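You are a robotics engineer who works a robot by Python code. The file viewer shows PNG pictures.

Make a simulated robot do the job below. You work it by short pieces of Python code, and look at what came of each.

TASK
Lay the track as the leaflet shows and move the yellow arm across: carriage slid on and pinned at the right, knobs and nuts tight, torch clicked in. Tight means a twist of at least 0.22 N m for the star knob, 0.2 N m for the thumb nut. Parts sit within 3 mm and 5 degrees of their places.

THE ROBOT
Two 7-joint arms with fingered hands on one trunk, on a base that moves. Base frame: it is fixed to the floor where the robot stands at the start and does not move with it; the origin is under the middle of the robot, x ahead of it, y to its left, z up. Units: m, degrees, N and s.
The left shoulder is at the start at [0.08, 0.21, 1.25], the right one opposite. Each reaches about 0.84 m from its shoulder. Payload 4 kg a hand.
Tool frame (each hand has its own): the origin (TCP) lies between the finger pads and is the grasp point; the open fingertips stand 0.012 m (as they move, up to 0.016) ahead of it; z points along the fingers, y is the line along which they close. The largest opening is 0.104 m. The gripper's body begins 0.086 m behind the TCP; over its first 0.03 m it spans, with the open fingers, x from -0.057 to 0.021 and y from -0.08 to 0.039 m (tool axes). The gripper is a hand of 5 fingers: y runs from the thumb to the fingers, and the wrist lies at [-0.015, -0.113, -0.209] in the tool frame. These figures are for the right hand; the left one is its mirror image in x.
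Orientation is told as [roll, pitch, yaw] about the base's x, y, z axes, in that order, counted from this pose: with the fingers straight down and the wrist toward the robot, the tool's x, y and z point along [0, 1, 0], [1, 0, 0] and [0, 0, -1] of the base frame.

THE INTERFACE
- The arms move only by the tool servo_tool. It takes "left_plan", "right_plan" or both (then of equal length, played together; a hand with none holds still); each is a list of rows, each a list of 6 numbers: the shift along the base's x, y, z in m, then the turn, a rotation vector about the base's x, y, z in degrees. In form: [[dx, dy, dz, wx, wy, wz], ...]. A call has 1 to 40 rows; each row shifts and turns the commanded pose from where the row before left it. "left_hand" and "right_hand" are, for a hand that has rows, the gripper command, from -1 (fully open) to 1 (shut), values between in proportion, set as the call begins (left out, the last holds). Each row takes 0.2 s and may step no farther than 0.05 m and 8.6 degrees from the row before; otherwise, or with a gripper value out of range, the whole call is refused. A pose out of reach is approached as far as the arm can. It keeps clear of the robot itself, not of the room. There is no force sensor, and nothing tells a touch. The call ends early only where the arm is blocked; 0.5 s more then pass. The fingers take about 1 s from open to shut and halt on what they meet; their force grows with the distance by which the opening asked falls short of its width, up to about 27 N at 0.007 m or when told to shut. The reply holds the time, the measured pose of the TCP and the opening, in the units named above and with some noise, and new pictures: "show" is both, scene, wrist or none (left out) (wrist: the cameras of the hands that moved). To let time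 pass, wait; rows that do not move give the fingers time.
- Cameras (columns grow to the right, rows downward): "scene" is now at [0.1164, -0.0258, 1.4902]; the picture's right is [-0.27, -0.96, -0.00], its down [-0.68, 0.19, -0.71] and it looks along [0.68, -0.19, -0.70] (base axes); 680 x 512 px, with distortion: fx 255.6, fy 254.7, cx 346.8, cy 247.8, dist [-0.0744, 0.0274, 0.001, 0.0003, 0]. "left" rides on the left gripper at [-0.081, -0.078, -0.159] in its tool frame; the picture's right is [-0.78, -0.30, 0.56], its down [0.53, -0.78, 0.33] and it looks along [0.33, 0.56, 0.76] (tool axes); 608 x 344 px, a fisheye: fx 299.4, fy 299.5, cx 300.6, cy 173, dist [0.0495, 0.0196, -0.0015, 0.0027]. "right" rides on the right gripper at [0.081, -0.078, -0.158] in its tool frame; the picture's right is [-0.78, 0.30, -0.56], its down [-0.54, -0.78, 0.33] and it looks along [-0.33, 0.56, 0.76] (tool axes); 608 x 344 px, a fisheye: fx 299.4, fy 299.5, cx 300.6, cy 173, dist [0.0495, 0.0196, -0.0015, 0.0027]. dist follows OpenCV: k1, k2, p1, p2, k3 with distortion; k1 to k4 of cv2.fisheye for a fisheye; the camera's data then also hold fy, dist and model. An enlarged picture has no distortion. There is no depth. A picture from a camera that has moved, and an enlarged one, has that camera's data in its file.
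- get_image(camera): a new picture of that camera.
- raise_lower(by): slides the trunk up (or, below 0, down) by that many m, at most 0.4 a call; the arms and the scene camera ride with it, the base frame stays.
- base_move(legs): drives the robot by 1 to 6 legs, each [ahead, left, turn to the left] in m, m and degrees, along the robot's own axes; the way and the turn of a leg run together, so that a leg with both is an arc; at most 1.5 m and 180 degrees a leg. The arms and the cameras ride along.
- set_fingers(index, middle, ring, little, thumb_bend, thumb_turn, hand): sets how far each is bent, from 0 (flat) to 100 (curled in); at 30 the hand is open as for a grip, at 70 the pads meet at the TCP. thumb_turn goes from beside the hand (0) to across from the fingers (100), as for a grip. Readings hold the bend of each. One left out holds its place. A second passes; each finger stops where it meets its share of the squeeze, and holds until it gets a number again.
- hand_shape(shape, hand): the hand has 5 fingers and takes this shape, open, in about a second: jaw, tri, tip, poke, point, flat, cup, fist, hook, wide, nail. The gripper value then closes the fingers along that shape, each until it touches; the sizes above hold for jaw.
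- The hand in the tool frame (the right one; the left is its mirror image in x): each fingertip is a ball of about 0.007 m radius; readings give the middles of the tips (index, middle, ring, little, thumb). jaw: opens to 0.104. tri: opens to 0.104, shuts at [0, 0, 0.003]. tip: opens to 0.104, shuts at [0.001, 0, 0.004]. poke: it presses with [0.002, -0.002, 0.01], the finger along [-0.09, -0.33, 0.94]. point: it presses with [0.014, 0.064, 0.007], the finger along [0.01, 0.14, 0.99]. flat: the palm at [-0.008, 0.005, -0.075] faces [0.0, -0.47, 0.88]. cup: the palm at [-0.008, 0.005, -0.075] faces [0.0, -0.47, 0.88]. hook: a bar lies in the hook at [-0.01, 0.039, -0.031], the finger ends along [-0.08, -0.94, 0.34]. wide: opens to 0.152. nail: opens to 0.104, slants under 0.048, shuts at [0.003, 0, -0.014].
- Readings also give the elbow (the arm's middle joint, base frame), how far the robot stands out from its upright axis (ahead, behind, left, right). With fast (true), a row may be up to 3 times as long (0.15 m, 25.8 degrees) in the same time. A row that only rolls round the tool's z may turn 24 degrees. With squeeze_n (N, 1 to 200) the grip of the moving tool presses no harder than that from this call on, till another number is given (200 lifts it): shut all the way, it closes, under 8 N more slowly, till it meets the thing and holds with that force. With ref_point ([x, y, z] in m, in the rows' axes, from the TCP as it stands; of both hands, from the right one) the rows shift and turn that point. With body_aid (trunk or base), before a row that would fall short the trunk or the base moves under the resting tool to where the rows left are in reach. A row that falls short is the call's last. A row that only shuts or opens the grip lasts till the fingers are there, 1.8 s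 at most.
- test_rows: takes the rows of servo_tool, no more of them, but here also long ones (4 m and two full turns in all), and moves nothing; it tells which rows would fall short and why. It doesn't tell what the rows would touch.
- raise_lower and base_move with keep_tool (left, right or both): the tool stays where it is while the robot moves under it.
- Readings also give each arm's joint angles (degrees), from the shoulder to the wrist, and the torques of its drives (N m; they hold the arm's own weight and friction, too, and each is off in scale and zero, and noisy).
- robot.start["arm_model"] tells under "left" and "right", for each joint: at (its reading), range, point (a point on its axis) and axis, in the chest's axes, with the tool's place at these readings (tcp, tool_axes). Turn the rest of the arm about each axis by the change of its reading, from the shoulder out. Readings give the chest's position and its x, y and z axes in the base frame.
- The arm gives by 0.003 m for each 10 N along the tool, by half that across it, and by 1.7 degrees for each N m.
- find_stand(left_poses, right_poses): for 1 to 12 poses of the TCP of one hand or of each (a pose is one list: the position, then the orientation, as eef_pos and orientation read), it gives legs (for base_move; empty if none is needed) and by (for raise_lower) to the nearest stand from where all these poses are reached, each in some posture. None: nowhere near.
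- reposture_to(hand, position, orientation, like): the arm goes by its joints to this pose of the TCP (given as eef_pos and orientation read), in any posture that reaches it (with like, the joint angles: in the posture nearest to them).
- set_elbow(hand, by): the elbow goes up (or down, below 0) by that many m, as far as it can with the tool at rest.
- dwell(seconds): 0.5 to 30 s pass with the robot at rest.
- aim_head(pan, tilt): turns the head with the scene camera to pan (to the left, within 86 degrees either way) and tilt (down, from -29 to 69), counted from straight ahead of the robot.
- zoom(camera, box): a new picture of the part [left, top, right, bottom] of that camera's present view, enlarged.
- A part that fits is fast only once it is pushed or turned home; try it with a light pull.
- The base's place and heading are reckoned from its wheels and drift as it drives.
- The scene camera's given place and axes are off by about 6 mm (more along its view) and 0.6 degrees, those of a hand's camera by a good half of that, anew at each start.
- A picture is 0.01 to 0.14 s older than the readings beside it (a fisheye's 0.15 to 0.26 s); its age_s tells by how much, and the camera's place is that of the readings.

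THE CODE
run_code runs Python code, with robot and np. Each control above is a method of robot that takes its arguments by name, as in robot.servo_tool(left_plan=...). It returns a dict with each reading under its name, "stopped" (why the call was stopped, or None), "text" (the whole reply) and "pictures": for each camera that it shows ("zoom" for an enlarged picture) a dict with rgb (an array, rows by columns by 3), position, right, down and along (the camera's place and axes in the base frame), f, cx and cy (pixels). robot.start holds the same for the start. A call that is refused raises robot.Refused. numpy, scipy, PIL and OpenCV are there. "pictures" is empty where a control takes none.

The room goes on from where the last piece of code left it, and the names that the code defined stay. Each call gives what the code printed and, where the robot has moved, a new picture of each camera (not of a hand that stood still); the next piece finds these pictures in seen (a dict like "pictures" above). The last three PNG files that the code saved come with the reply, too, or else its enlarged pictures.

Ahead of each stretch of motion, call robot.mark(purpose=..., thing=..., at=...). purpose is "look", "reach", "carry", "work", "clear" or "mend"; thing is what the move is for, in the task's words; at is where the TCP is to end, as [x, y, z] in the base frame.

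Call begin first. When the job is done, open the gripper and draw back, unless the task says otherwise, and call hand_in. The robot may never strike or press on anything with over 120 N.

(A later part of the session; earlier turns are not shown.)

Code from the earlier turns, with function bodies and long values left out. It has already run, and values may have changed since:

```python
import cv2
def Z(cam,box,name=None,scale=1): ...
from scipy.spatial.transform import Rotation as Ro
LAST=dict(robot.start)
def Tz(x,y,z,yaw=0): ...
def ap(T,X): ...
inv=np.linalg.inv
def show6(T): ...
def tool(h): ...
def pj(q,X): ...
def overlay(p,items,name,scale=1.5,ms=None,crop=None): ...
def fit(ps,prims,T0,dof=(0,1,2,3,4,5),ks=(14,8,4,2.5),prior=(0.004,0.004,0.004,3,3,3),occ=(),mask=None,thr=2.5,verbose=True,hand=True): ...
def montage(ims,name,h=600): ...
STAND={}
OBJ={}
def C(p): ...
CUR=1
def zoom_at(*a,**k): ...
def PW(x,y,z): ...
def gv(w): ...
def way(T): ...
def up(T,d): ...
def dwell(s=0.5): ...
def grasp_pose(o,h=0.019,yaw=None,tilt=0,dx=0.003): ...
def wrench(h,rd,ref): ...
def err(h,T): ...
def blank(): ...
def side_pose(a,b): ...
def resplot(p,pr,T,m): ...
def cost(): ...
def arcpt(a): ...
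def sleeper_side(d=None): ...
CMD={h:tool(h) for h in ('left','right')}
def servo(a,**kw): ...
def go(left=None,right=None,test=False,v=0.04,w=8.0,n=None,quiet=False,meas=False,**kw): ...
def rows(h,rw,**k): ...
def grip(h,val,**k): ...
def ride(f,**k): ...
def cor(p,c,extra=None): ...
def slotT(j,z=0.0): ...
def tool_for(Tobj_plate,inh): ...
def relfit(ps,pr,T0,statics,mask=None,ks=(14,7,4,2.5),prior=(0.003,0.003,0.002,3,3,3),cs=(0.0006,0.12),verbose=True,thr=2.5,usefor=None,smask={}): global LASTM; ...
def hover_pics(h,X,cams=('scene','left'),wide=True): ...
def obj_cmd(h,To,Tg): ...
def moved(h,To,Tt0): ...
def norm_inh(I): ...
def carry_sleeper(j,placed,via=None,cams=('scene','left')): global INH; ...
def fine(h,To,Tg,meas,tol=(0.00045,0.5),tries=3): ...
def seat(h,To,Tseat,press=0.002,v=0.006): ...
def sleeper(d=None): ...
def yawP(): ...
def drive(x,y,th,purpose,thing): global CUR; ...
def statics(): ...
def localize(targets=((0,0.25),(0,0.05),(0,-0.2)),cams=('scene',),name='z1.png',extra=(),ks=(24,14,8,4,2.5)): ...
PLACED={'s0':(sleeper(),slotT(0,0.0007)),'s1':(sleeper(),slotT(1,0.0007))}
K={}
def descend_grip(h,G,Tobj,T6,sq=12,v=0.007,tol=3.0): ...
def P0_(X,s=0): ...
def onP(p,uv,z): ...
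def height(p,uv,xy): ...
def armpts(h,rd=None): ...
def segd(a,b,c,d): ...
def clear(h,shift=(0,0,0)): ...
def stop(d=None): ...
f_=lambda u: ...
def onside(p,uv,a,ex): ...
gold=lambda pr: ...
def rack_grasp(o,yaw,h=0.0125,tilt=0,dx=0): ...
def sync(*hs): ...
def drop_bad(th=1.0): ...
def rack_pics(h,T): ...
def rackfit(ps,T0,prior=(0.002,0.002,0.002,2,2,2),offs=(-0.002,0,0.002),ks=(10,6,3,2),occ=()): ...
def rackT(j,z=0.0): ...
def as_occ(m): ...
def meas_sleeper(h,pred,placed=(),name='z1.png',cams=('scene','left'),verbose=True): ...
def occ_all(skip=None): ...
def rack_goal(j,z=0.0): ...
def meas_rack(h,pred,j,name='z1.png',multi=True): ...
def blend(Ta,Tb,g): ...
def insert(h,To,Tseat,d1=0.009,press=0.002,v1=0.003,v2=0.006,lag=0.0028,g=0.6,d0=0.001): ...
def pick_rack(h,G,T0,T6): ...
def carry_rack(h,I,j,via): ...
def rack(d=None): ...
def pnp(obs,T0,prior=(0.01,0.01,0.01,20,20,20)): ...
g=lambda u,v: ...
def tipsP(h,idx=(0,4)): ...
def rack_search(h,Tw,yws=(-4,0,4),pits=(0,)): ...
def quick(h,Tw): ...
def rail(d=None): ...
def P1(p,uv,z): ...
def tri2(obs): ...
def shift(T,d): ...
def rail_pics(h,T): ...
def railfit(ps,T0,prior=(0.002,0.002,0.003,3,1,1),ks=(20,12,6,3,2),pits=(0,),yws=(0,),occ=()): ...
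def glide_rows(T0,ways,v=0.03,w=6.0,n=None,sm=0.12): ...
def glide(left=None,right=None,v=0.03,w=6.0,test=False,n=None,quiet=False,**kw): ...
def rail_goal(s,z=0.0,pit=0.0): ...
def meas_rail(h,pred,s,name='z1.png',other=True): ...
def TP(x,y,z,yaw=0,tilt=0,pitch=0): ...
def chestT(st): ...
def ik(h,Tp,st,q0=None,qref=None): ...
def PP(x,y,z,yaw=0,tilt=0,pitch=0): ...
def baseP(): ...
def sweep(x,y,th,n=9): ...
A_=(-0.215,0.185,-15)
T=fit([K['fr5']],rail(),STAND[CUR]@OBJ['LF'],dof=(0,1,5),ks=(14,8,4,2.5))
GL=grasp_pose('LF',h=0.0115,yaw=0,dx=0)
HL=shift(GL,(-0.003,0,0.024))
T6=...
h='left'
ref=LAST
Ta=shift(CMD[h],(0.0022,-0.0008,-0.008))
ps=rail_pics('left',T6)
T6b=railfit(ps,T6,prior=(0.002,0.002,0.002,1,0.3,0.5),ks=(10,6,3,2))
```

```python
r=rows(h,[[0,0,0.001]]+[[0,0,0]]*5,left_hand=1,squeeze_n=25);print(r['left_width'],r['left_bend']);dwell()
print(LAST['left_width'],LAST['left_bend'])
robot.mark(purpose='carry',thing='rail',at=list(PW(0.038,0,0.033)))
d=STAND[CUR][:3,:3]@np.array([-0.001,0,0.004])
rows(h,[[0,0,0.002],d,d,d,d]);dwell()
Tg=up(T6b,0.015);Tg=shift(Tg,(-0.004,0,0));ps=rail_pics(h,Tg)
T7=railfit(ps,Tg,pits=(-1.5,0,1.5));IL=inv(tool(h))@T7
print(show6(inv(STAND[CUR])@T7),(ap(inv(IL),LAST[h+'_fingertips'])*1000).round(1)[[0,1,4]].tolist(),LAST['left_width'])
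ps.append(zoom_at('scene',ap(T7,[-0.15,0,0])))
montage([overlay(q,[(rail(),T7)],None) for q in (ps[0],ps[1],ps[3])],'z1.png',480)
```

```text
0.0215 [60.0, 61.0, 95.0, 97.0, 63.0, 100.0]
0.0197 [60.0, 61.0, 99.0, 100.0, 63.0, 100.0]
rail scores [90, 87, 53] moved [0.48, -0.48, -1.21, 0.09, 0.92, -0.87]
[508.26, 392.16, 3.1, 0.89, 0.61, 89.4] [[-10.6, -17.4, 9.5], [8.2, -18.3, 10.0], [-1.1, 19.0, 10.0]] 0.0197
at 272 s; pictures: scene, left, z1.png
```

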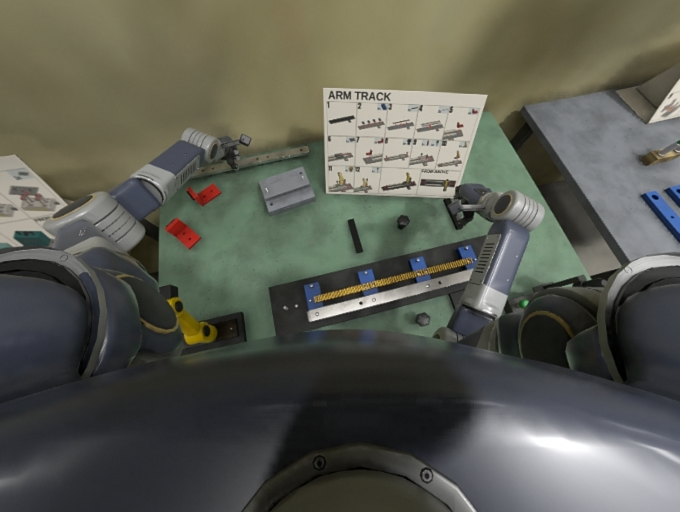

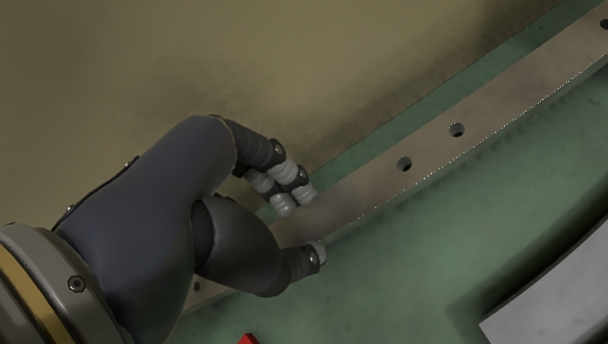

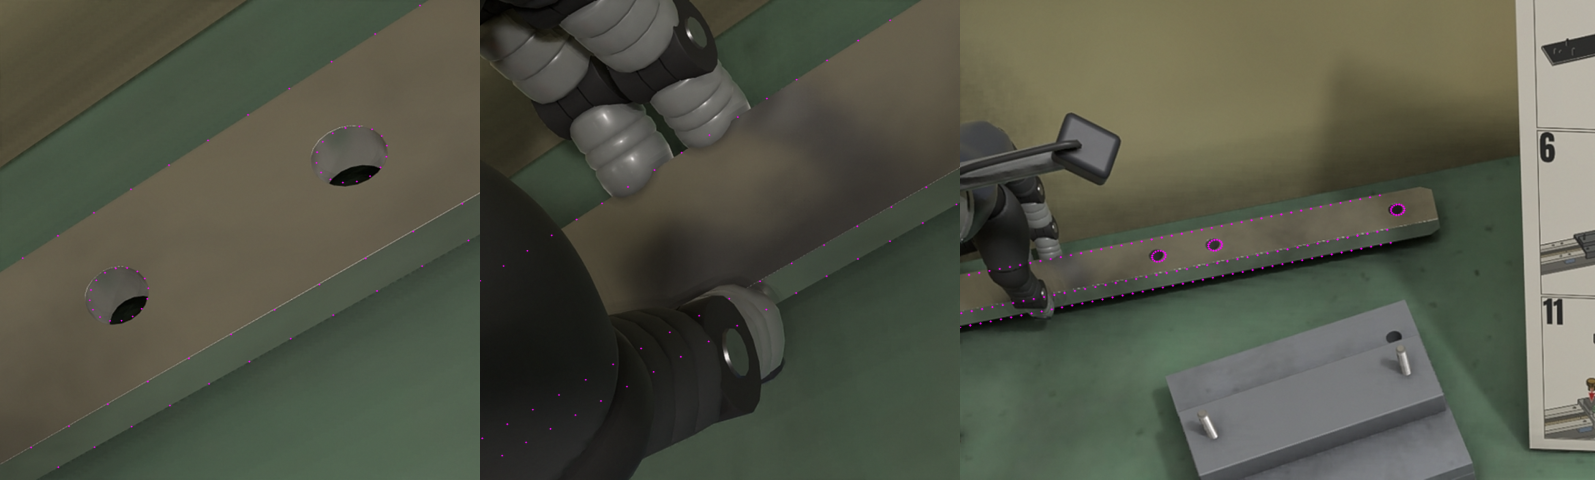

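```python
wy=[tool_for(T,IL) for T in (Tz(0.497,0.40,0.085,90),Tz(0.31,0.41,0.088,90),Tz(0.255,0.33,0.082,83),Tz(0.245,0.125,0.072,75))]
if glide(left=wy,v=0.025):
    dwell();print(clear('left'))
    Tg=tool(h)@IL;ps=rail_pics(h,Tg)
    T7=railfit(ps,Tg,pits=(-1.5,0,1.5),yws=(-1,1));IL2=inv(tool(h))@T7
    print(show6(inv(STAND[CUR])@T7),(ap(inv(IL2),LAST[h+'_fingertips'])*1000).round(1)[[0,1,4]].tolist(),LAST['left_width'])
    sweep(-0.442,-0.037,0.3)
blank()
```

```text
left 26 rows t 278.2 err [0.01, 0.26, 0.25, 0.21, 0.05, 0.31] w 0.0195 q [35.8, 38.6, -95.0, 99.7, 3.5, -78.8, 66.5] elbow [0.084, 0.459, 0.257]
{'upper': np.float64(-0.007), 'fore': np.float64(-0.002), 'hand': np.float64(0.275), 'cam': np.float64(0.394), 'tips': np.float64(0.342)}
rail scores [81, 81, 80, 80, 15, 7] moved [0.07, 0.6, 0.29, -0.39, 1.48, -1.38]
[244.43, 125.54, 72.63, -0.28, 1.3, 73.93] [[-10.4, -18.3, 8.8], [8.4, -18.8, 9.8], [-1.8, 18.3, 9.8]] 0.0195
left {'upper': -0.007, 'fore': -0.002, 'hand': 0.275, 'cam': 0.295, 'tips': 0.342} tcp ends [0.017 0.015 0.086] elbow [-0.222  0.297  0.257]
right {'upper': 0.203, 'fore': 0.069, 'hand': 0.06, 'cam': 0.138, 'tips': 0.075} tcp ends [-0.004 -0.342  0.076] elbow [-0.382 -0.24   0.189]
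at 279 s; pictures: scene, left, z0.png
```

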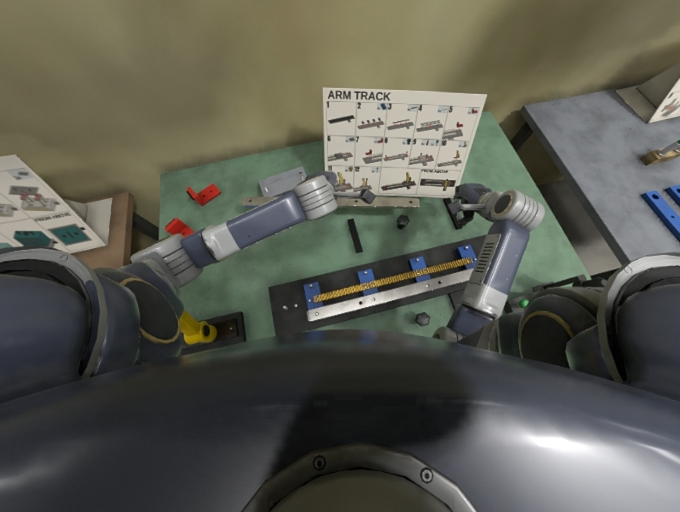

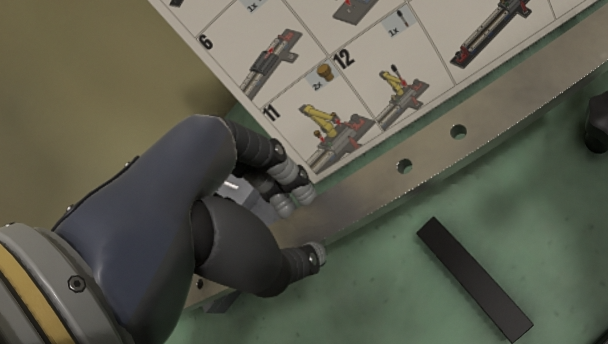

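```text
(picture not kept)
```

```python
q=zoom_at('scene',PW(-0.025,0.48,0.05),minsz=1.0)
print(P1(q,(0,0),0.0))
def draw_pts(p,X,name=None):
    im=p['rgb'].copy()
    for u in pj(C(p),np.array([ap(STAND[p['stand']],x) for x in X])): cv2.circle(im,(int(round(u[0])),int(round(u[1]))),3,(255,0,255),-1)
    return im
import cv2
montage([q['rgb'],K['arm_s2']['rgb']],'z1.png',600)
montage([K[k]['rgb'] for k in('arm_l','arm_s','arm_l2')],'z2.png',560)
print(wrench('left',LAST,ref)[0],LAST['left_joint torques'])
```

```text
[0.1424 0.6609 0.0002]
[20.0739 -9.7761 -3.7051] [0.45, 7.3, 4.14, 6.99, -1.48, 0.61, -0.1]
at 279 s; pictures: z1.png, z2.png
```

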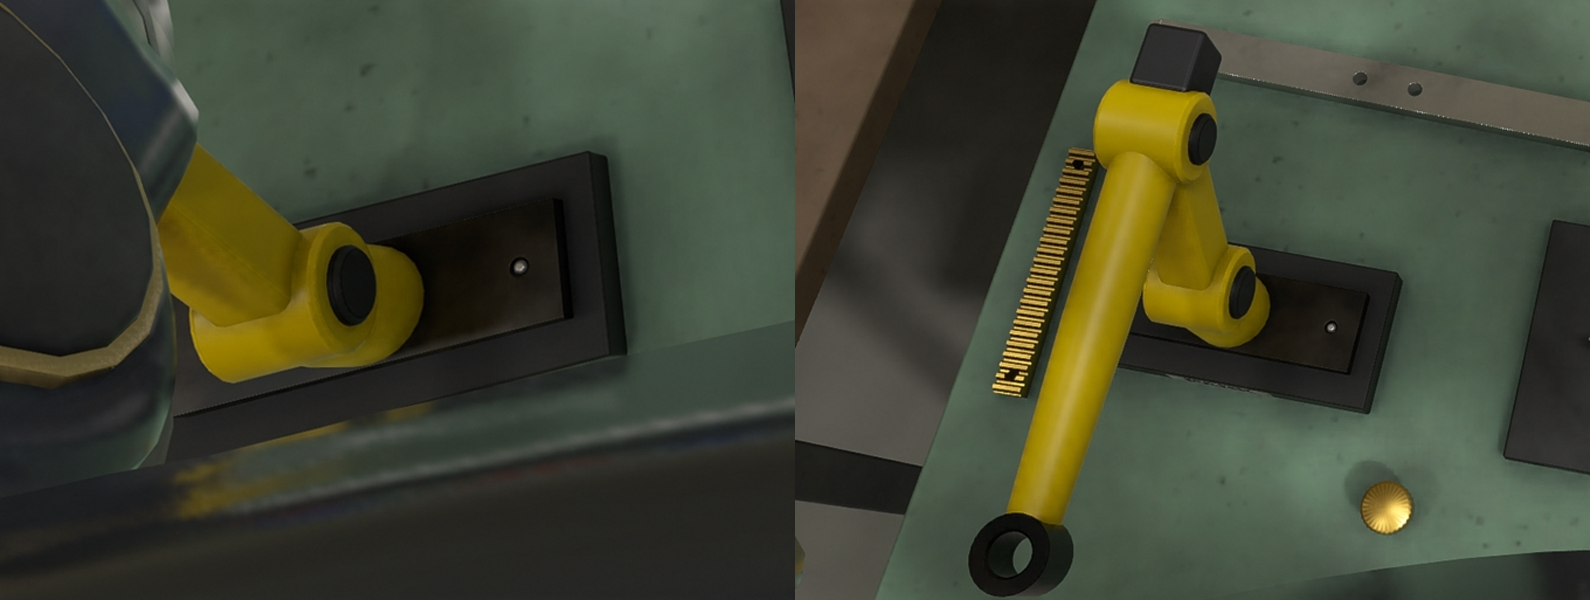

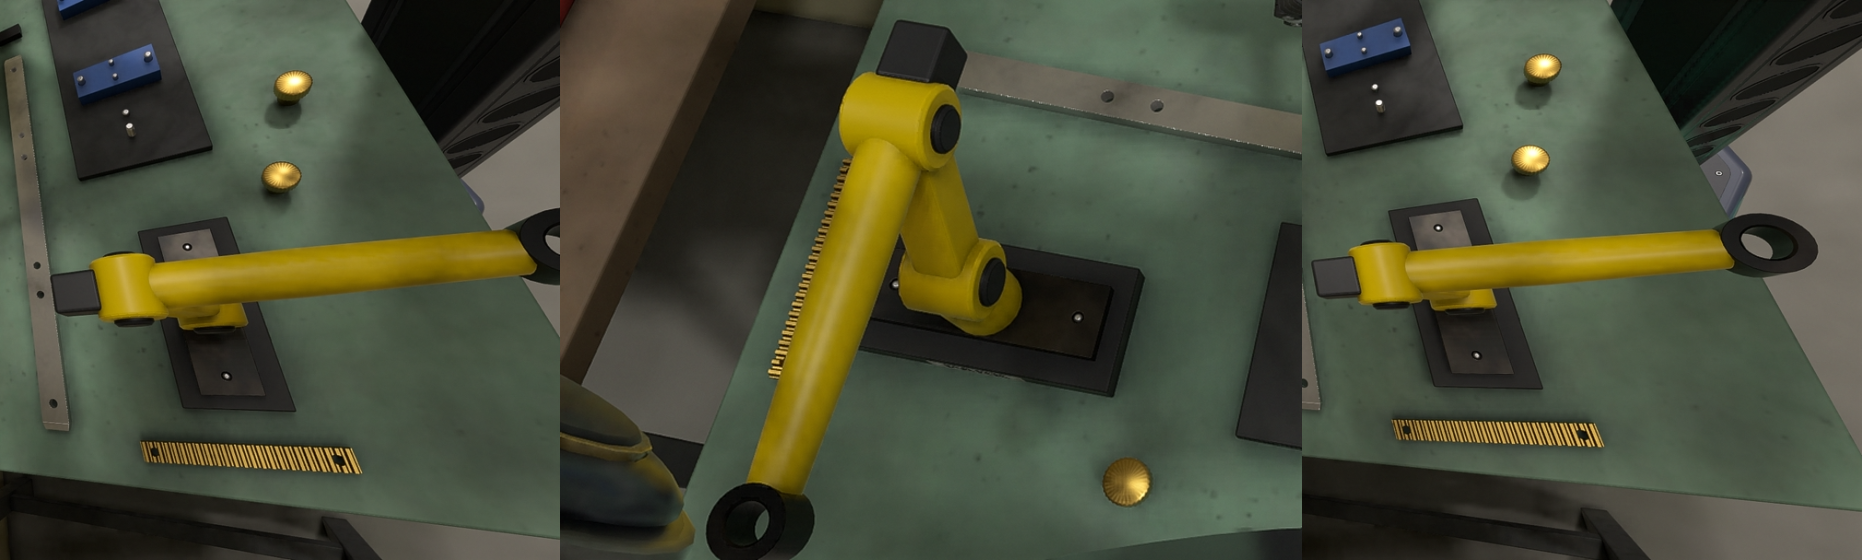

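```python
def drive2(sts,purpose,thing,h='left'):
    global CUR
    bx,by,bh=LAST['robot x, y, heading'];legs=[];cur=(bx,by,bh)
    for x,y,th in sts:
        P=PW(x,y,0);hd=yawP()+th;t=np.radians(hd-cur[2]);D=Ro.from_euler('z',-cur[2],degrees=True).apply([P[0]-cur[0],P[1]-cur[1],0])
        k=1 if abs(t)<1e-4 else (t/2)/np.sin(t/2);v=k*Ro.from_euler('z',-t/2).apply(D);legs.append([float(v[0]),float(v[1]),float(hd-cur[2])]);cur=(P[0],P[1],hd)
    at=ap(Tz(cur[0],cur[1],0,cur[2])@inv(Tz(bx,by,0,bh)),LAST[h+'_eef_pos'])
    robot.mark(purpose=purpose,thing=thing,at=[float(a) for a in at])
    ride(robot.base_move,legs=legs);CUR+=1;STAND[CUR]=STAND[CUR-1].copy()
drive2([(-0.26,0.11,-14.5),(-0.435,-0.03,0.3)],'carry','rail')
print(clear('left'),clear('right'),LAST['left_width'])
ps=localize(targets=((0.0,0.28),(0.0,-0.15),(0.0,-0.28)),cams=('scene',),extra=[zoom_at('right',PW(0.02,-0.28,0.0),minsz=1.5)])
Tg=tool(h)@IL2;ps=rail_pics(h,Tg)
T7=railfit(ps,Tg,pits=(-1.5,0,1.5),yws=(-1,1));IL=inv(tool(h))@T7
print(show6(inv(STAND[CUR])@T7),(ap(inv(IL),LAST[h+'_fingertips'])*1000).round(1)[[0,1,4]].tolist(),LAST['left_width'])
```

```text
stopped None base [0.2747, -0.4066, -18.9] chest z 1.3492
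{'upper': np.float64(0.138), 'fore': np.float64(0.143), 'hand': np.float64(0.361), 'cam': np.float64(0.304), 'tips': np.float64(0.352)} {'upper': np.float64(0.204), 'fore': np.float64(0.074), 'hand': np.float64(0.068), 'cam': np.float64(0.144), 'tips': np.float64(0.082)} 0.0195
fit [('scene', 147, 0.3), ('scene', 243, 0.23), ('scene', 183, 0.18), ('right', 67, 0.59)] sd [0.03, 0.03, 0.01] moved [-0.85, 1.23, 0.0, 0.0, 0.0, 0.22]
fit [('scene', 146, 0.28), ('scene', 242, 0.25), ('scene', 183, 0.2), ('right', 67, 0.57)] sd [0.05, 0.03, 0.11, 0.02, 0.02, 0.01] moved [-0.06, 0.0, 0.14, 0.02, 0.01, 0.01]
base in plate frame [-0.4402 -0.0263] -0.08947429999138024
rail scores [91, 91, 90, 78, 15, 8] moved [-0.35, -0.03, -0.2, -0.1, 0.35, 0.99]
[23.34, 23.2, 72.56, -0.48, 1.77, 89.28] [[-10.5, -18.1, 8.9], [8.5, -17.4, 9.7], [-0.9, 19.1, 9.6]] 0.0195
at 283 s; pictures: scene, right, left, z1.png
```

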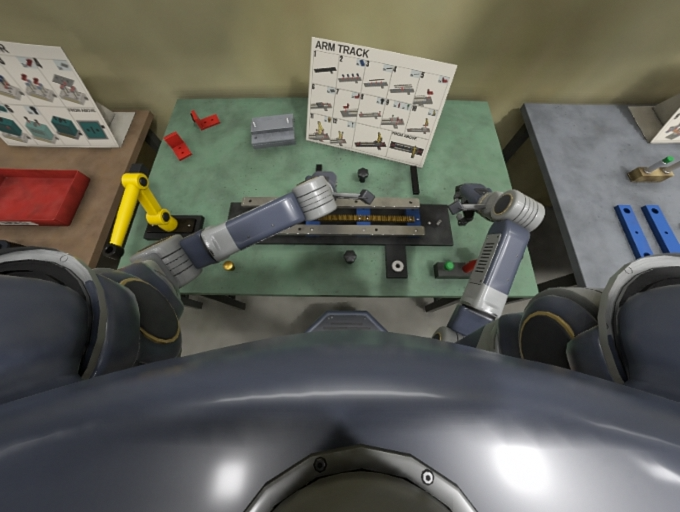

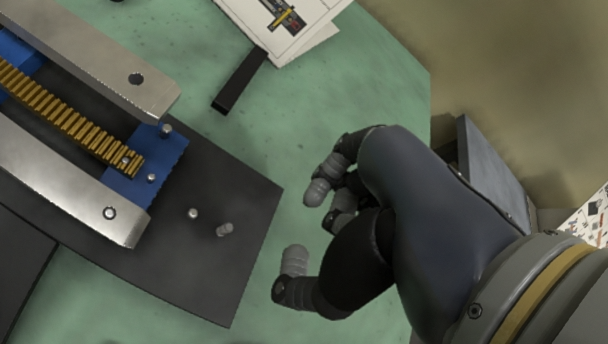

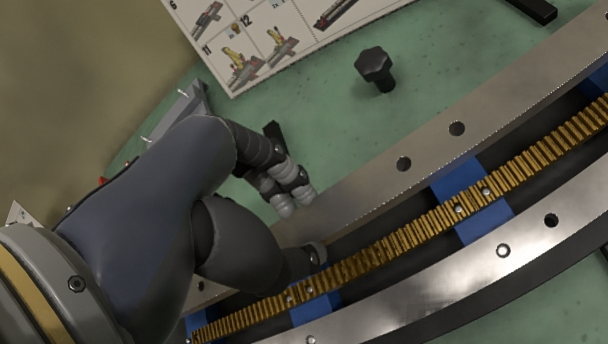

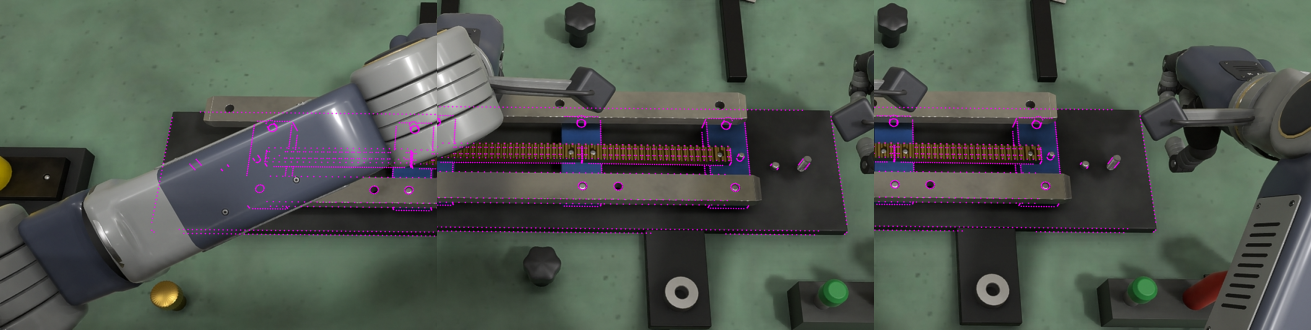

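```python
if glide(left=[tool_for(rail_goal(1,0.028,-0.3),IL),tool_for(rail_goal(1,0.0165,-0.3),IL)],v=0.008,w=0.6):
    dwell();To,ps=meas_rail('left',inv(STAND[CUR])@tool('left')@IL,1)
```

```text
left 9 rows t 284.8 err [-0.23, 1.49, -0.9, -0.07, 0.05, 0.42] w 0.0195 q [25.6, 37.8, -90.7, 89.1, 1.7, -76.5, 69.5] elbow [-0.199, 0.277, 0.248]
rail scores [251, 251, 251, 251, 251, 250, 250, 244, 47] moved [-0.41, 1.67, 4.77, -0.46, -0.94, 0.51]
  off [0.76, 0.02, 17.07, -0.08, -0.39, 0.55] holes [[2.1, 0.8, 15.5], [0.7, 0.8, 16.6], [-0.7, 0.8, 17.6], [-2.2, 0.7, 18.6]]
at 285 s; pictures: scene, left, z1.png
```

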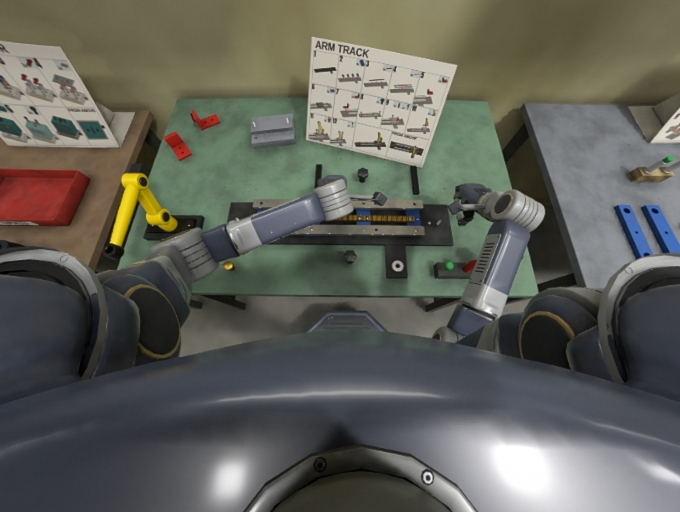

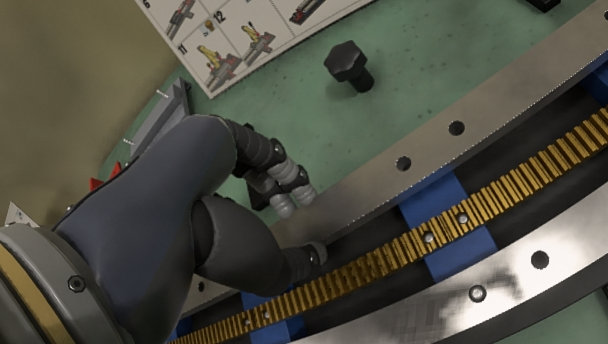

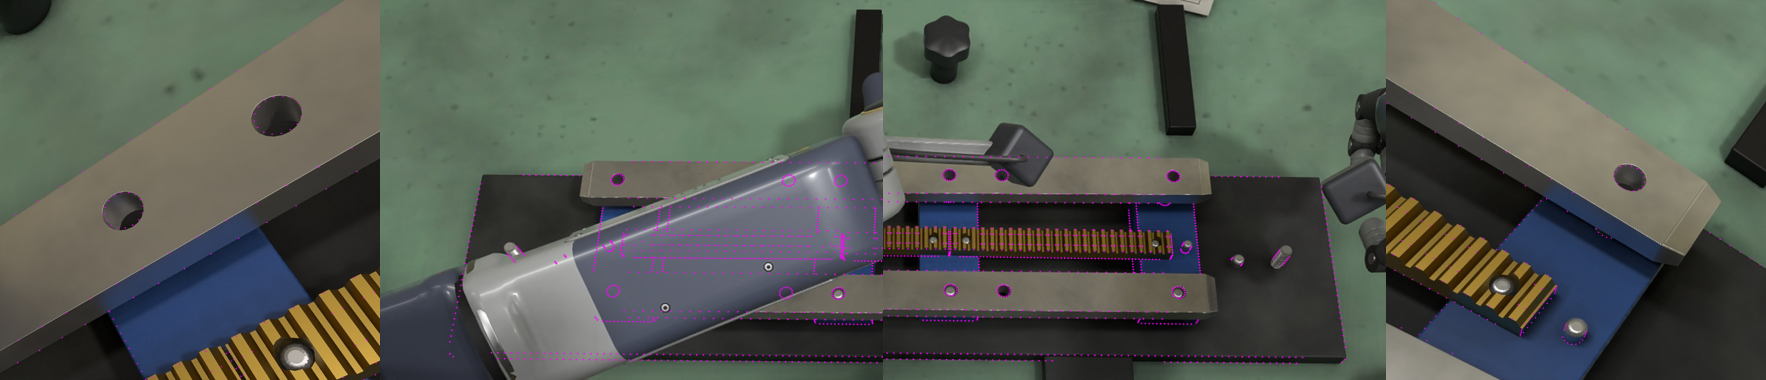

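```python
Tt0=tool(h);Tg=rail_goal(1,0.0135,-0.35)
go(left=obj_cmd(h,To,Tg),v=0.001,w=0.2);dwell()
To,ps=meas_rail(h,moved(h,To,Tt0),1)
```

```text
left t 286.5 err [-0.23, 0.96, 1.36, 0.07, 0.17, 0.47] w 0.0195 q [25.6, 37.6, -90.8, 88.7, 1.6, -75.8, 69.2] elbow [-0.2, 0.273, 0.252]
rail scores [266, 265, 265, 264, 264, 263, 263, 263, 89] moved [-0.13, 0.09, -2.07, -0.36, -0.09, -0.02]
  off [-0.57, 0.28, 13.65, -0.14, -0.65, 0.02] holes [[-0.2, -0.6, 11.1], [-0.3, -0.6, 12.8], [-0.3, -0.6, 14.5], [-0.3, -0.6, 16.2]]
at 287 s; pictures: scene, left, z1.png
```

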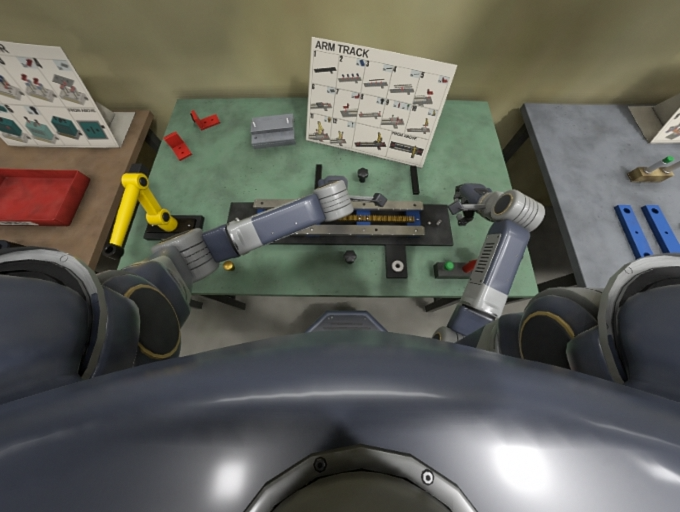

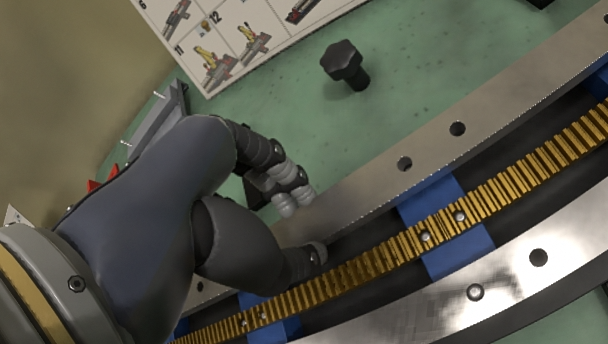

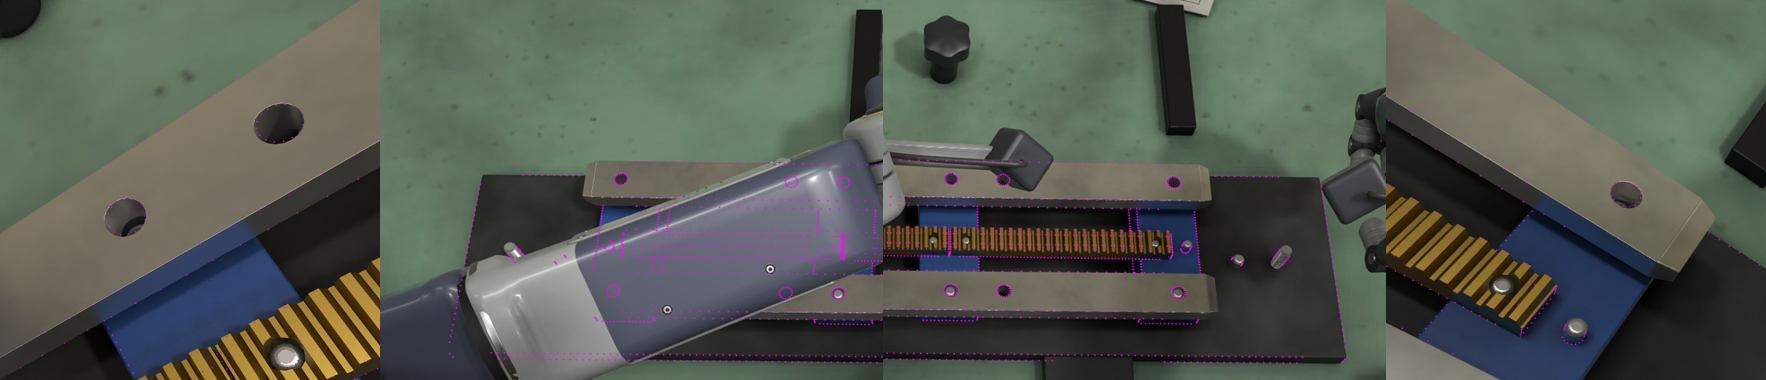

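```python
Tt0=tool(h);ref=LAST
Ta=shift(CMD[h],(0.0001,0.0003,-0.004))
Tb=STAND[CUR]@rail_goal(1,0.0,0.4)@inv(rail_goal(1))@inv(STAND[CUR])@up(Ta,-0.007)
go(left=[Ta,Tb],v=0.0018,w=0.25);dwell();print(wrench(h,LAST,ref)[0].round(1))
To,ps=meas_rail(h,moved(h,To,Tt0),1)
```

```text
left t 288.7 err [-1.47, 0.81, 1.75, 0.47, 0.17, 0.47] w 0.0194 q [25.6, 36.8, -91.3, 87.0, 0.8, -74.2, 69.6] elbow [-0.208, 0.273, 0.247]
[-1.6  3.5 -0.4]
rail scores [198, 195, 186, 184, 182, 179, 176, 175, 64] moved [0.68, 2.5, 6.11, 0.36, -0.68, 0.68]
  off [0.05, 1.55, 5.85, -0.05, -0.95, 0.47] holes [[0.3, 0.1, 2.1], [-0.9, 0.1, 4.6], [-2.2, 0.0, 7.1], [-3.4, 0.0, 9.6]]
at 289 s; pictures: scene, left, z1.png
```

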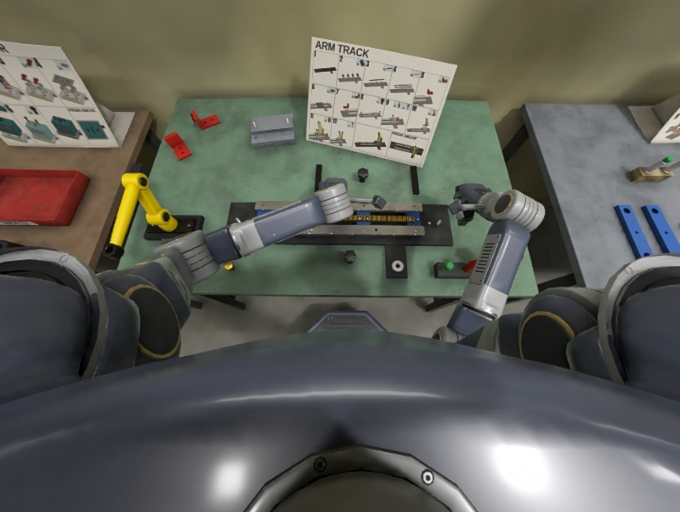

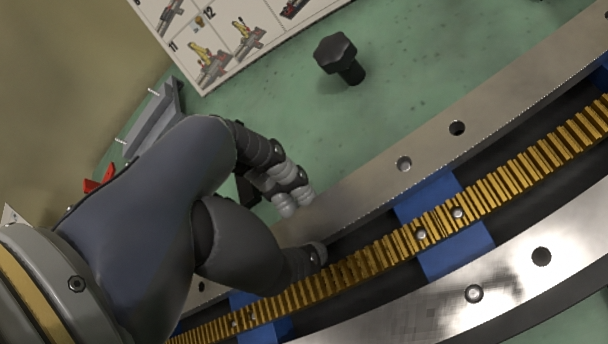

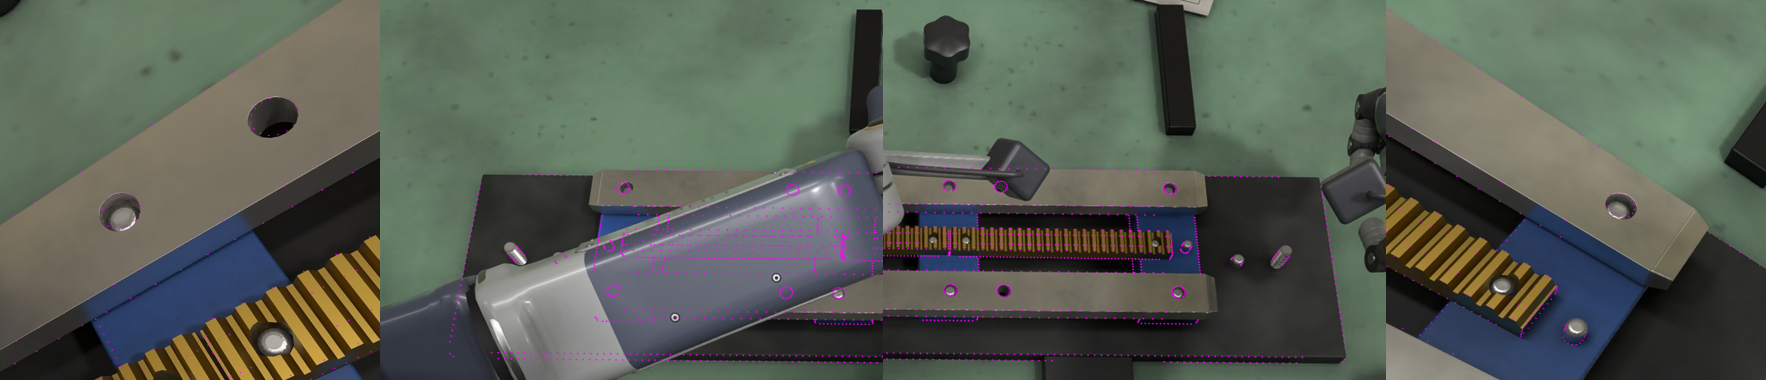

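```python
To,ps=meas_rail(h,rail_goal(1,0.0035,-0.3),1,name=None)
q=zoom_at('scene',PW(0.038,0.21,0.03));q2=zoom_at('left',ap(STAND[CUR]@To,[0.075,0,0.012]))
qq=Z('scene',[250,190,290,220])
montage([overlay(q,[(rail(),STAND[CUR]@To)],None),q2['rgb']],'z1.png',700)
```

```text
rail scores [218, 216, 215, 215, 214, 207, 206, 203, 82] moved [0.59, 4.13, 6.49, 0.6, -1.0, 0.67]
  off [0.12, 2.16, 6.87, -0.05, -1.19, 0.61] holes [[0.2, 0.2, 2.2], [-1.4, 0.1, 5.3], [-3.0, 0.1, 8.4], [-4.5, 0.1, 11.6]]
at 289 s; pictures: z1.png
```

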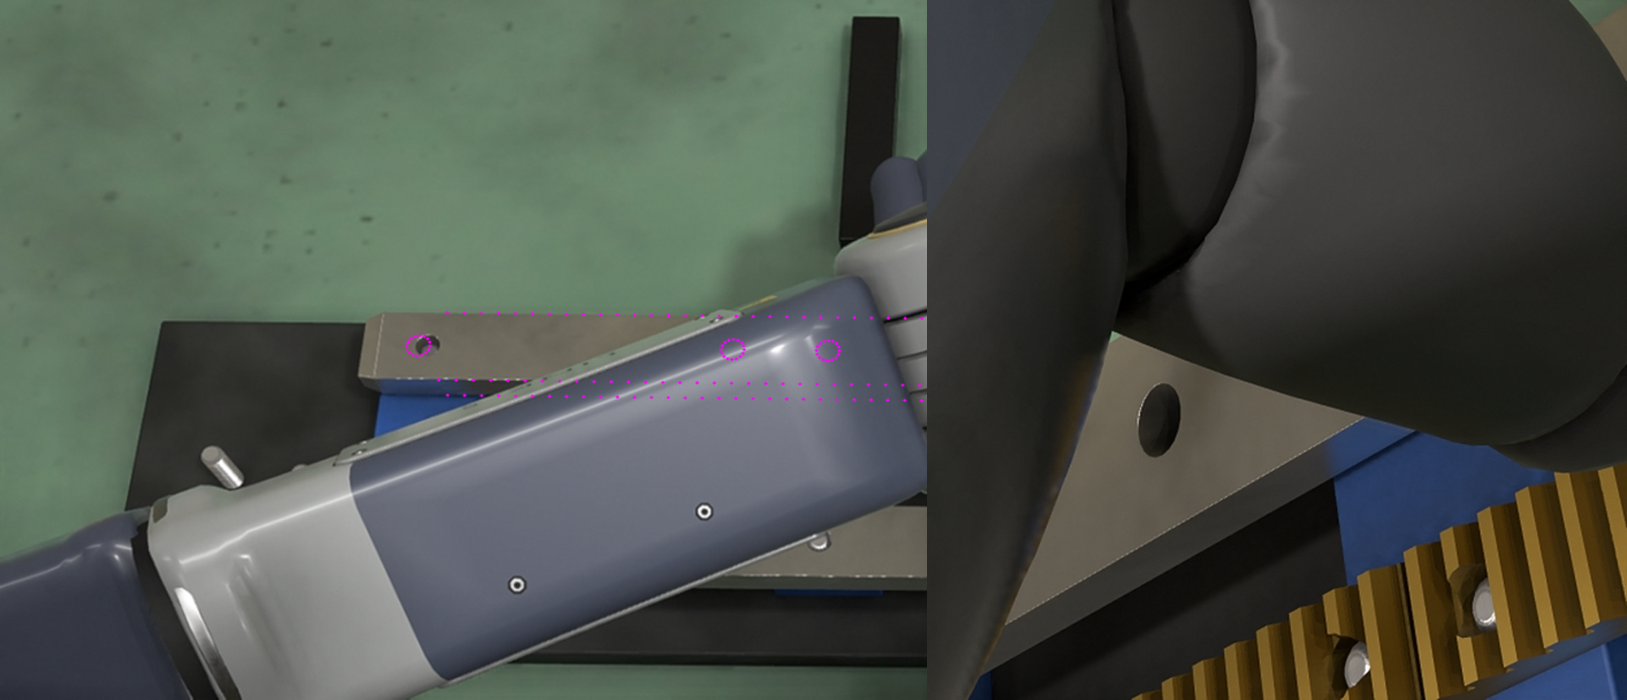

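```python
go(left=up(CMD[h],-0.0035),v=0.002);print(wrench(h,LAST,ref)[0].round(1))
robot.mark(purpose='clear',thing='rail',at=list(up(tool(h),0.04)[:3,3]))
d=STAND[CUR][:3,:3]@np.array([0.001,0,0.0005])
rows(h,[list(d),list(d),[0,0,0],[0,0,0]],left_hand=gv(0.034))
print(LAST['left_width'],tipsP(h,(0,1,4)).round(4))
go(left=up(CMD[h],0.04),v=0.015);dwell()
ps=[zoom_at('scene',PW(0.038,0.22,0.03)),zoom_at('scene',PW(0.038,-0.2,0.03)),zoom_at('right',PW(0.038,-0.22,0.03),minsz=1.3),zoom_at('left',PW(0.038,-0.09,0.03),minsz=1.3)]
montage([overlay(p,[(rail(),STAND[CUR]@rail_goal(s_)) for s_ in(-1,1)],None) for p in ps[:2]],'z1.png',600)
montage([overlay(p,[(rail(),STAND[CUR]@rail_goal(s_)) for s_ in(-1,1)],None) for p in ps[2:]],'z2.png',600)
```

```text
left t 289.8 err [-1.28, -0.08, 1.75, 0.27, 0.07, 0.47] w 0.0197 q [25.7, 37.2, -92.1, 86.7, 1.0, -73.7, 70.5] elbow [-0.205, 0.276, 0.248]
[-3.   4.1  2.4]
0.0356 [[ 0.0636 -0.0094  0.0307]
 [ 0.0632  0.0077  0.0313]
 [ 0.0151 -0.0022  0.0321]]
left t 292.2 err [-1.09, -0.6, -0.25, 0.47, 0.07, 0.47] w 0.0336 q [25.0, 40.2, -89.2, 91.9, 4.4, -79.5, 68.3] elbow [-0.191, 0.281, 0.259]
at 293 s; pictures: scene, left, z1.png, z2.png
```

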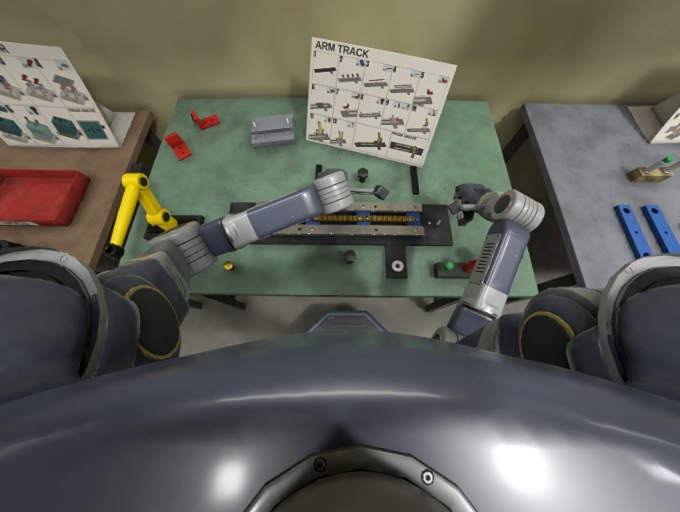

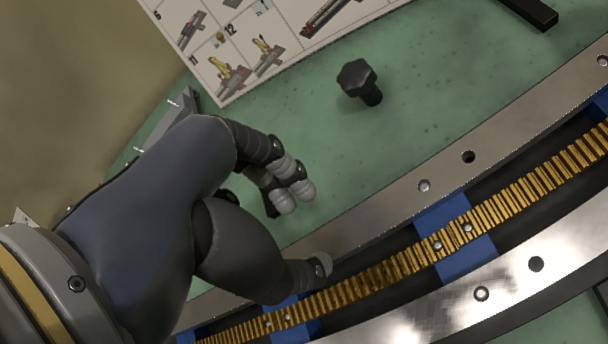

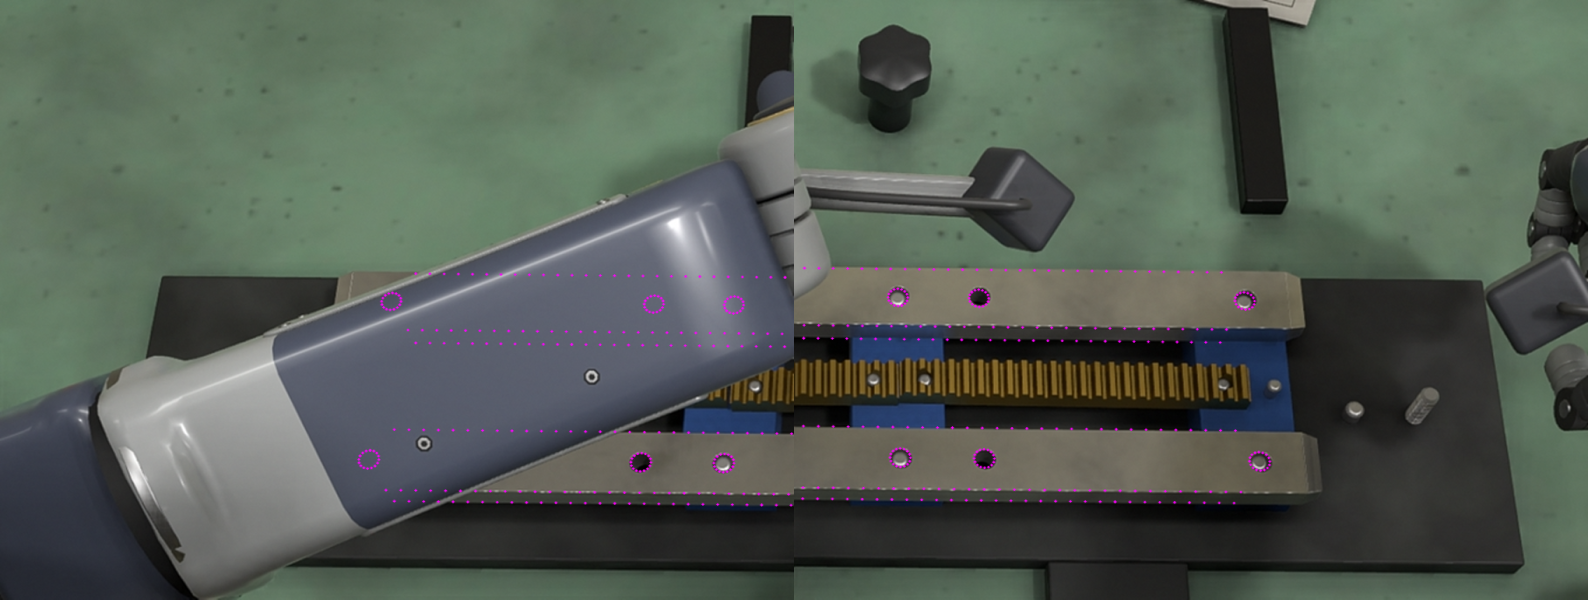

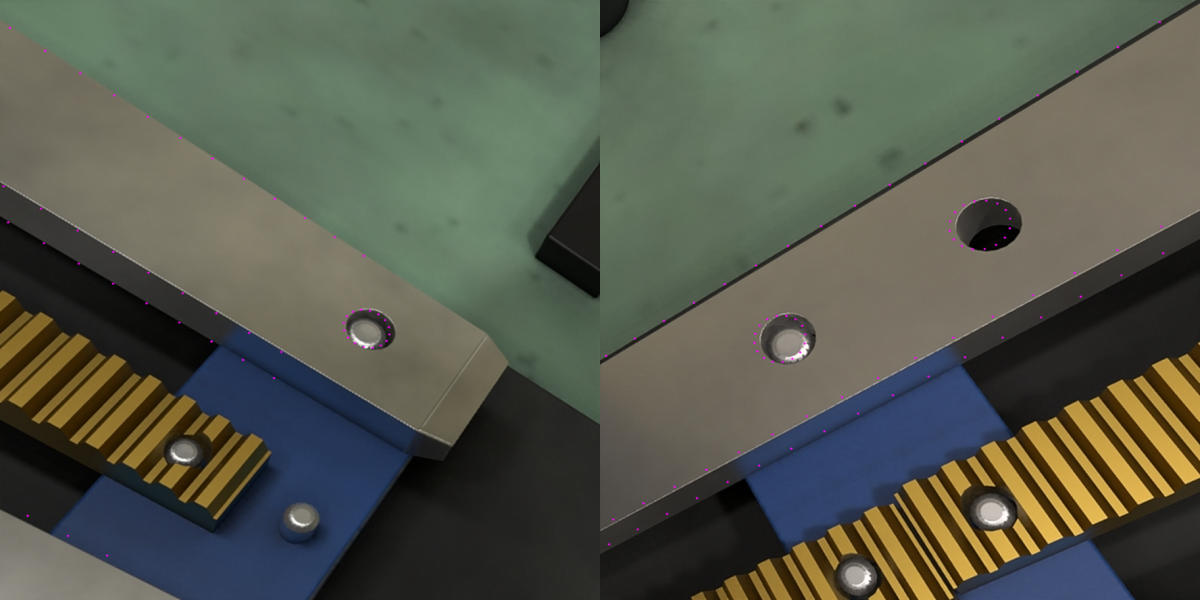

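```python
PLACED['l1']=(rail(),rail_goal(1))
ims=[]
for k,o in(('stop1_r','T1'),('stop1_r2','T1'),('stop2_r2','T2'),('stop2_l','T2'),('stop2_r','T2'),('stops_s5','T1')):
    p=K[k];ims.append(overlay(p,[(stop(),STAND[p['stand']]@OBJ[o])],None))
montage(ims[:3],'z1.png',520);montage(ims[3:],'z2.png',520)
for st in ((-0.215,0.2,-15,1.45),(-0.215,0.26,-15,1.45),(-0.235,0.27,-35,1.45)):
    for tl in(0,15,25,-15,-25):
        q,e,el,d=ik('left',PP(0.4106,0.5286,0.033,-61.6,tl),st);print(st,tl,q.round(0).tolist(),round(e,1),'elbow',el.round(2).tolist(),'d',round(d,3))
```

```text
(-0.215, 0.2, -15, 1.45) 0 [45.0, 54.0, -34.0, 5.0, 74.0, -59.0, -110.0] 10.6 elbow [0.11, 0.51, 0.4] d 0.625
(-0.215, 0.2, -15, 1.45) 15 [46.0, 55.0, -56.0, 5.0, 93.0, -63.0, -100.0] 29.3 elbow [0.11, 0.52, 0.41] d 0.676
(-0.215, 0.2, -15, 1.45) 25 [46.0, 56.0, -66.0, 5.0, 102.0, -65.0, -95.0] 42.4 elbow [0.12, 0.53, 0.42] d 0.712
(-0.215, 0.2, -15, 1.45) -15 [49.0, 43.0, -24.0, 21.0, 64.0, -55.0, -116.0] 0.0 elbow [0.07, 0.5, 0.36] d 0.583
(-0.215, 0.2, -15, 1.45) -25 [56.0, 35.0, -31.0, 35.0, 67.0, -49.0, -119.0] 0.0 elbow [0.03, 0.49, 0.33] d 0.561
(-0.215, 0.26, -15, 1.45) 0 [39.0, 52.0, -20.0, 5.0, 62.0, -60.0, -107.0] 2.1 elbow [0.12, 0.54, 0.39] d 0.604
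(-0.215, 0.26, -15, 1.45) 15 [40.0, 54.0, -47.0, 5.0, 86.0, -63.0, -97.0] 20.1 elbow [0.12, 0.56, 0.4] d 0.654
(-0.215, 0.26, -15, 1.45) 25 [41.0, 55.0, -59.0, 5.0, 97.0, -66.0, -91.0] 32.7 elbow [0.12, 0.56, 0.41] d 0.69
(-0.215, 0.26, -15, 1.45) -15 [49.0, 36.0, -34.0, 34.0, 64.0, -52.0, -104.0] 0.0 elbow [0.04, 0.55, 0.34] d 0.562
(-0.215, 0.26, -15, 1.45) -25 [56.0, 30.0, -41.0, 44.0, 64.0, -43.0, -108.0] 0.0 elbow [0.01, 0.54, 0.32] d 0.542
(-0.235, 0.27, -35, 1.45) 0 [67.0, 49.0, -19.0, 11.0, 58.0, -65.0, -109.0] 0.0 elbow [0.13, 0.52, 0.38] d 0.594
(-0.235, 0.27, -35, 1.45) 15 [66.0, 54.0, -44.0, 5.0, 80.0, -68.0, -101.0] 20.0 elbow [0.14, 0.53, 0.4] d 0.644
(-0.235, 0.27, -35, 1.45) 25 [66.0, 55.0, -58.0, 5.0, 93.0, -70.0, -95.0] 35.3 elbow [0.14, 0.54, 0.41] d 0.68
(-0.235, 0.27, -35, 1.45) -15 [78.0, 33.0, -31.0, 39.0, 60.0, -58.0, -108.0] 0.0 elbow [0.05, 0.51, 0.33] d 0.553
(-0.235, 0.27, -35, 1.45) -25 [83.0, 26.0, -35.0, 48.0, 61.0, -51.0, -115.0] 0.0 elbow [0.02, 0.49, 0.31] d 0.533
at 293 s; pictures: z1.png, z2.png
```

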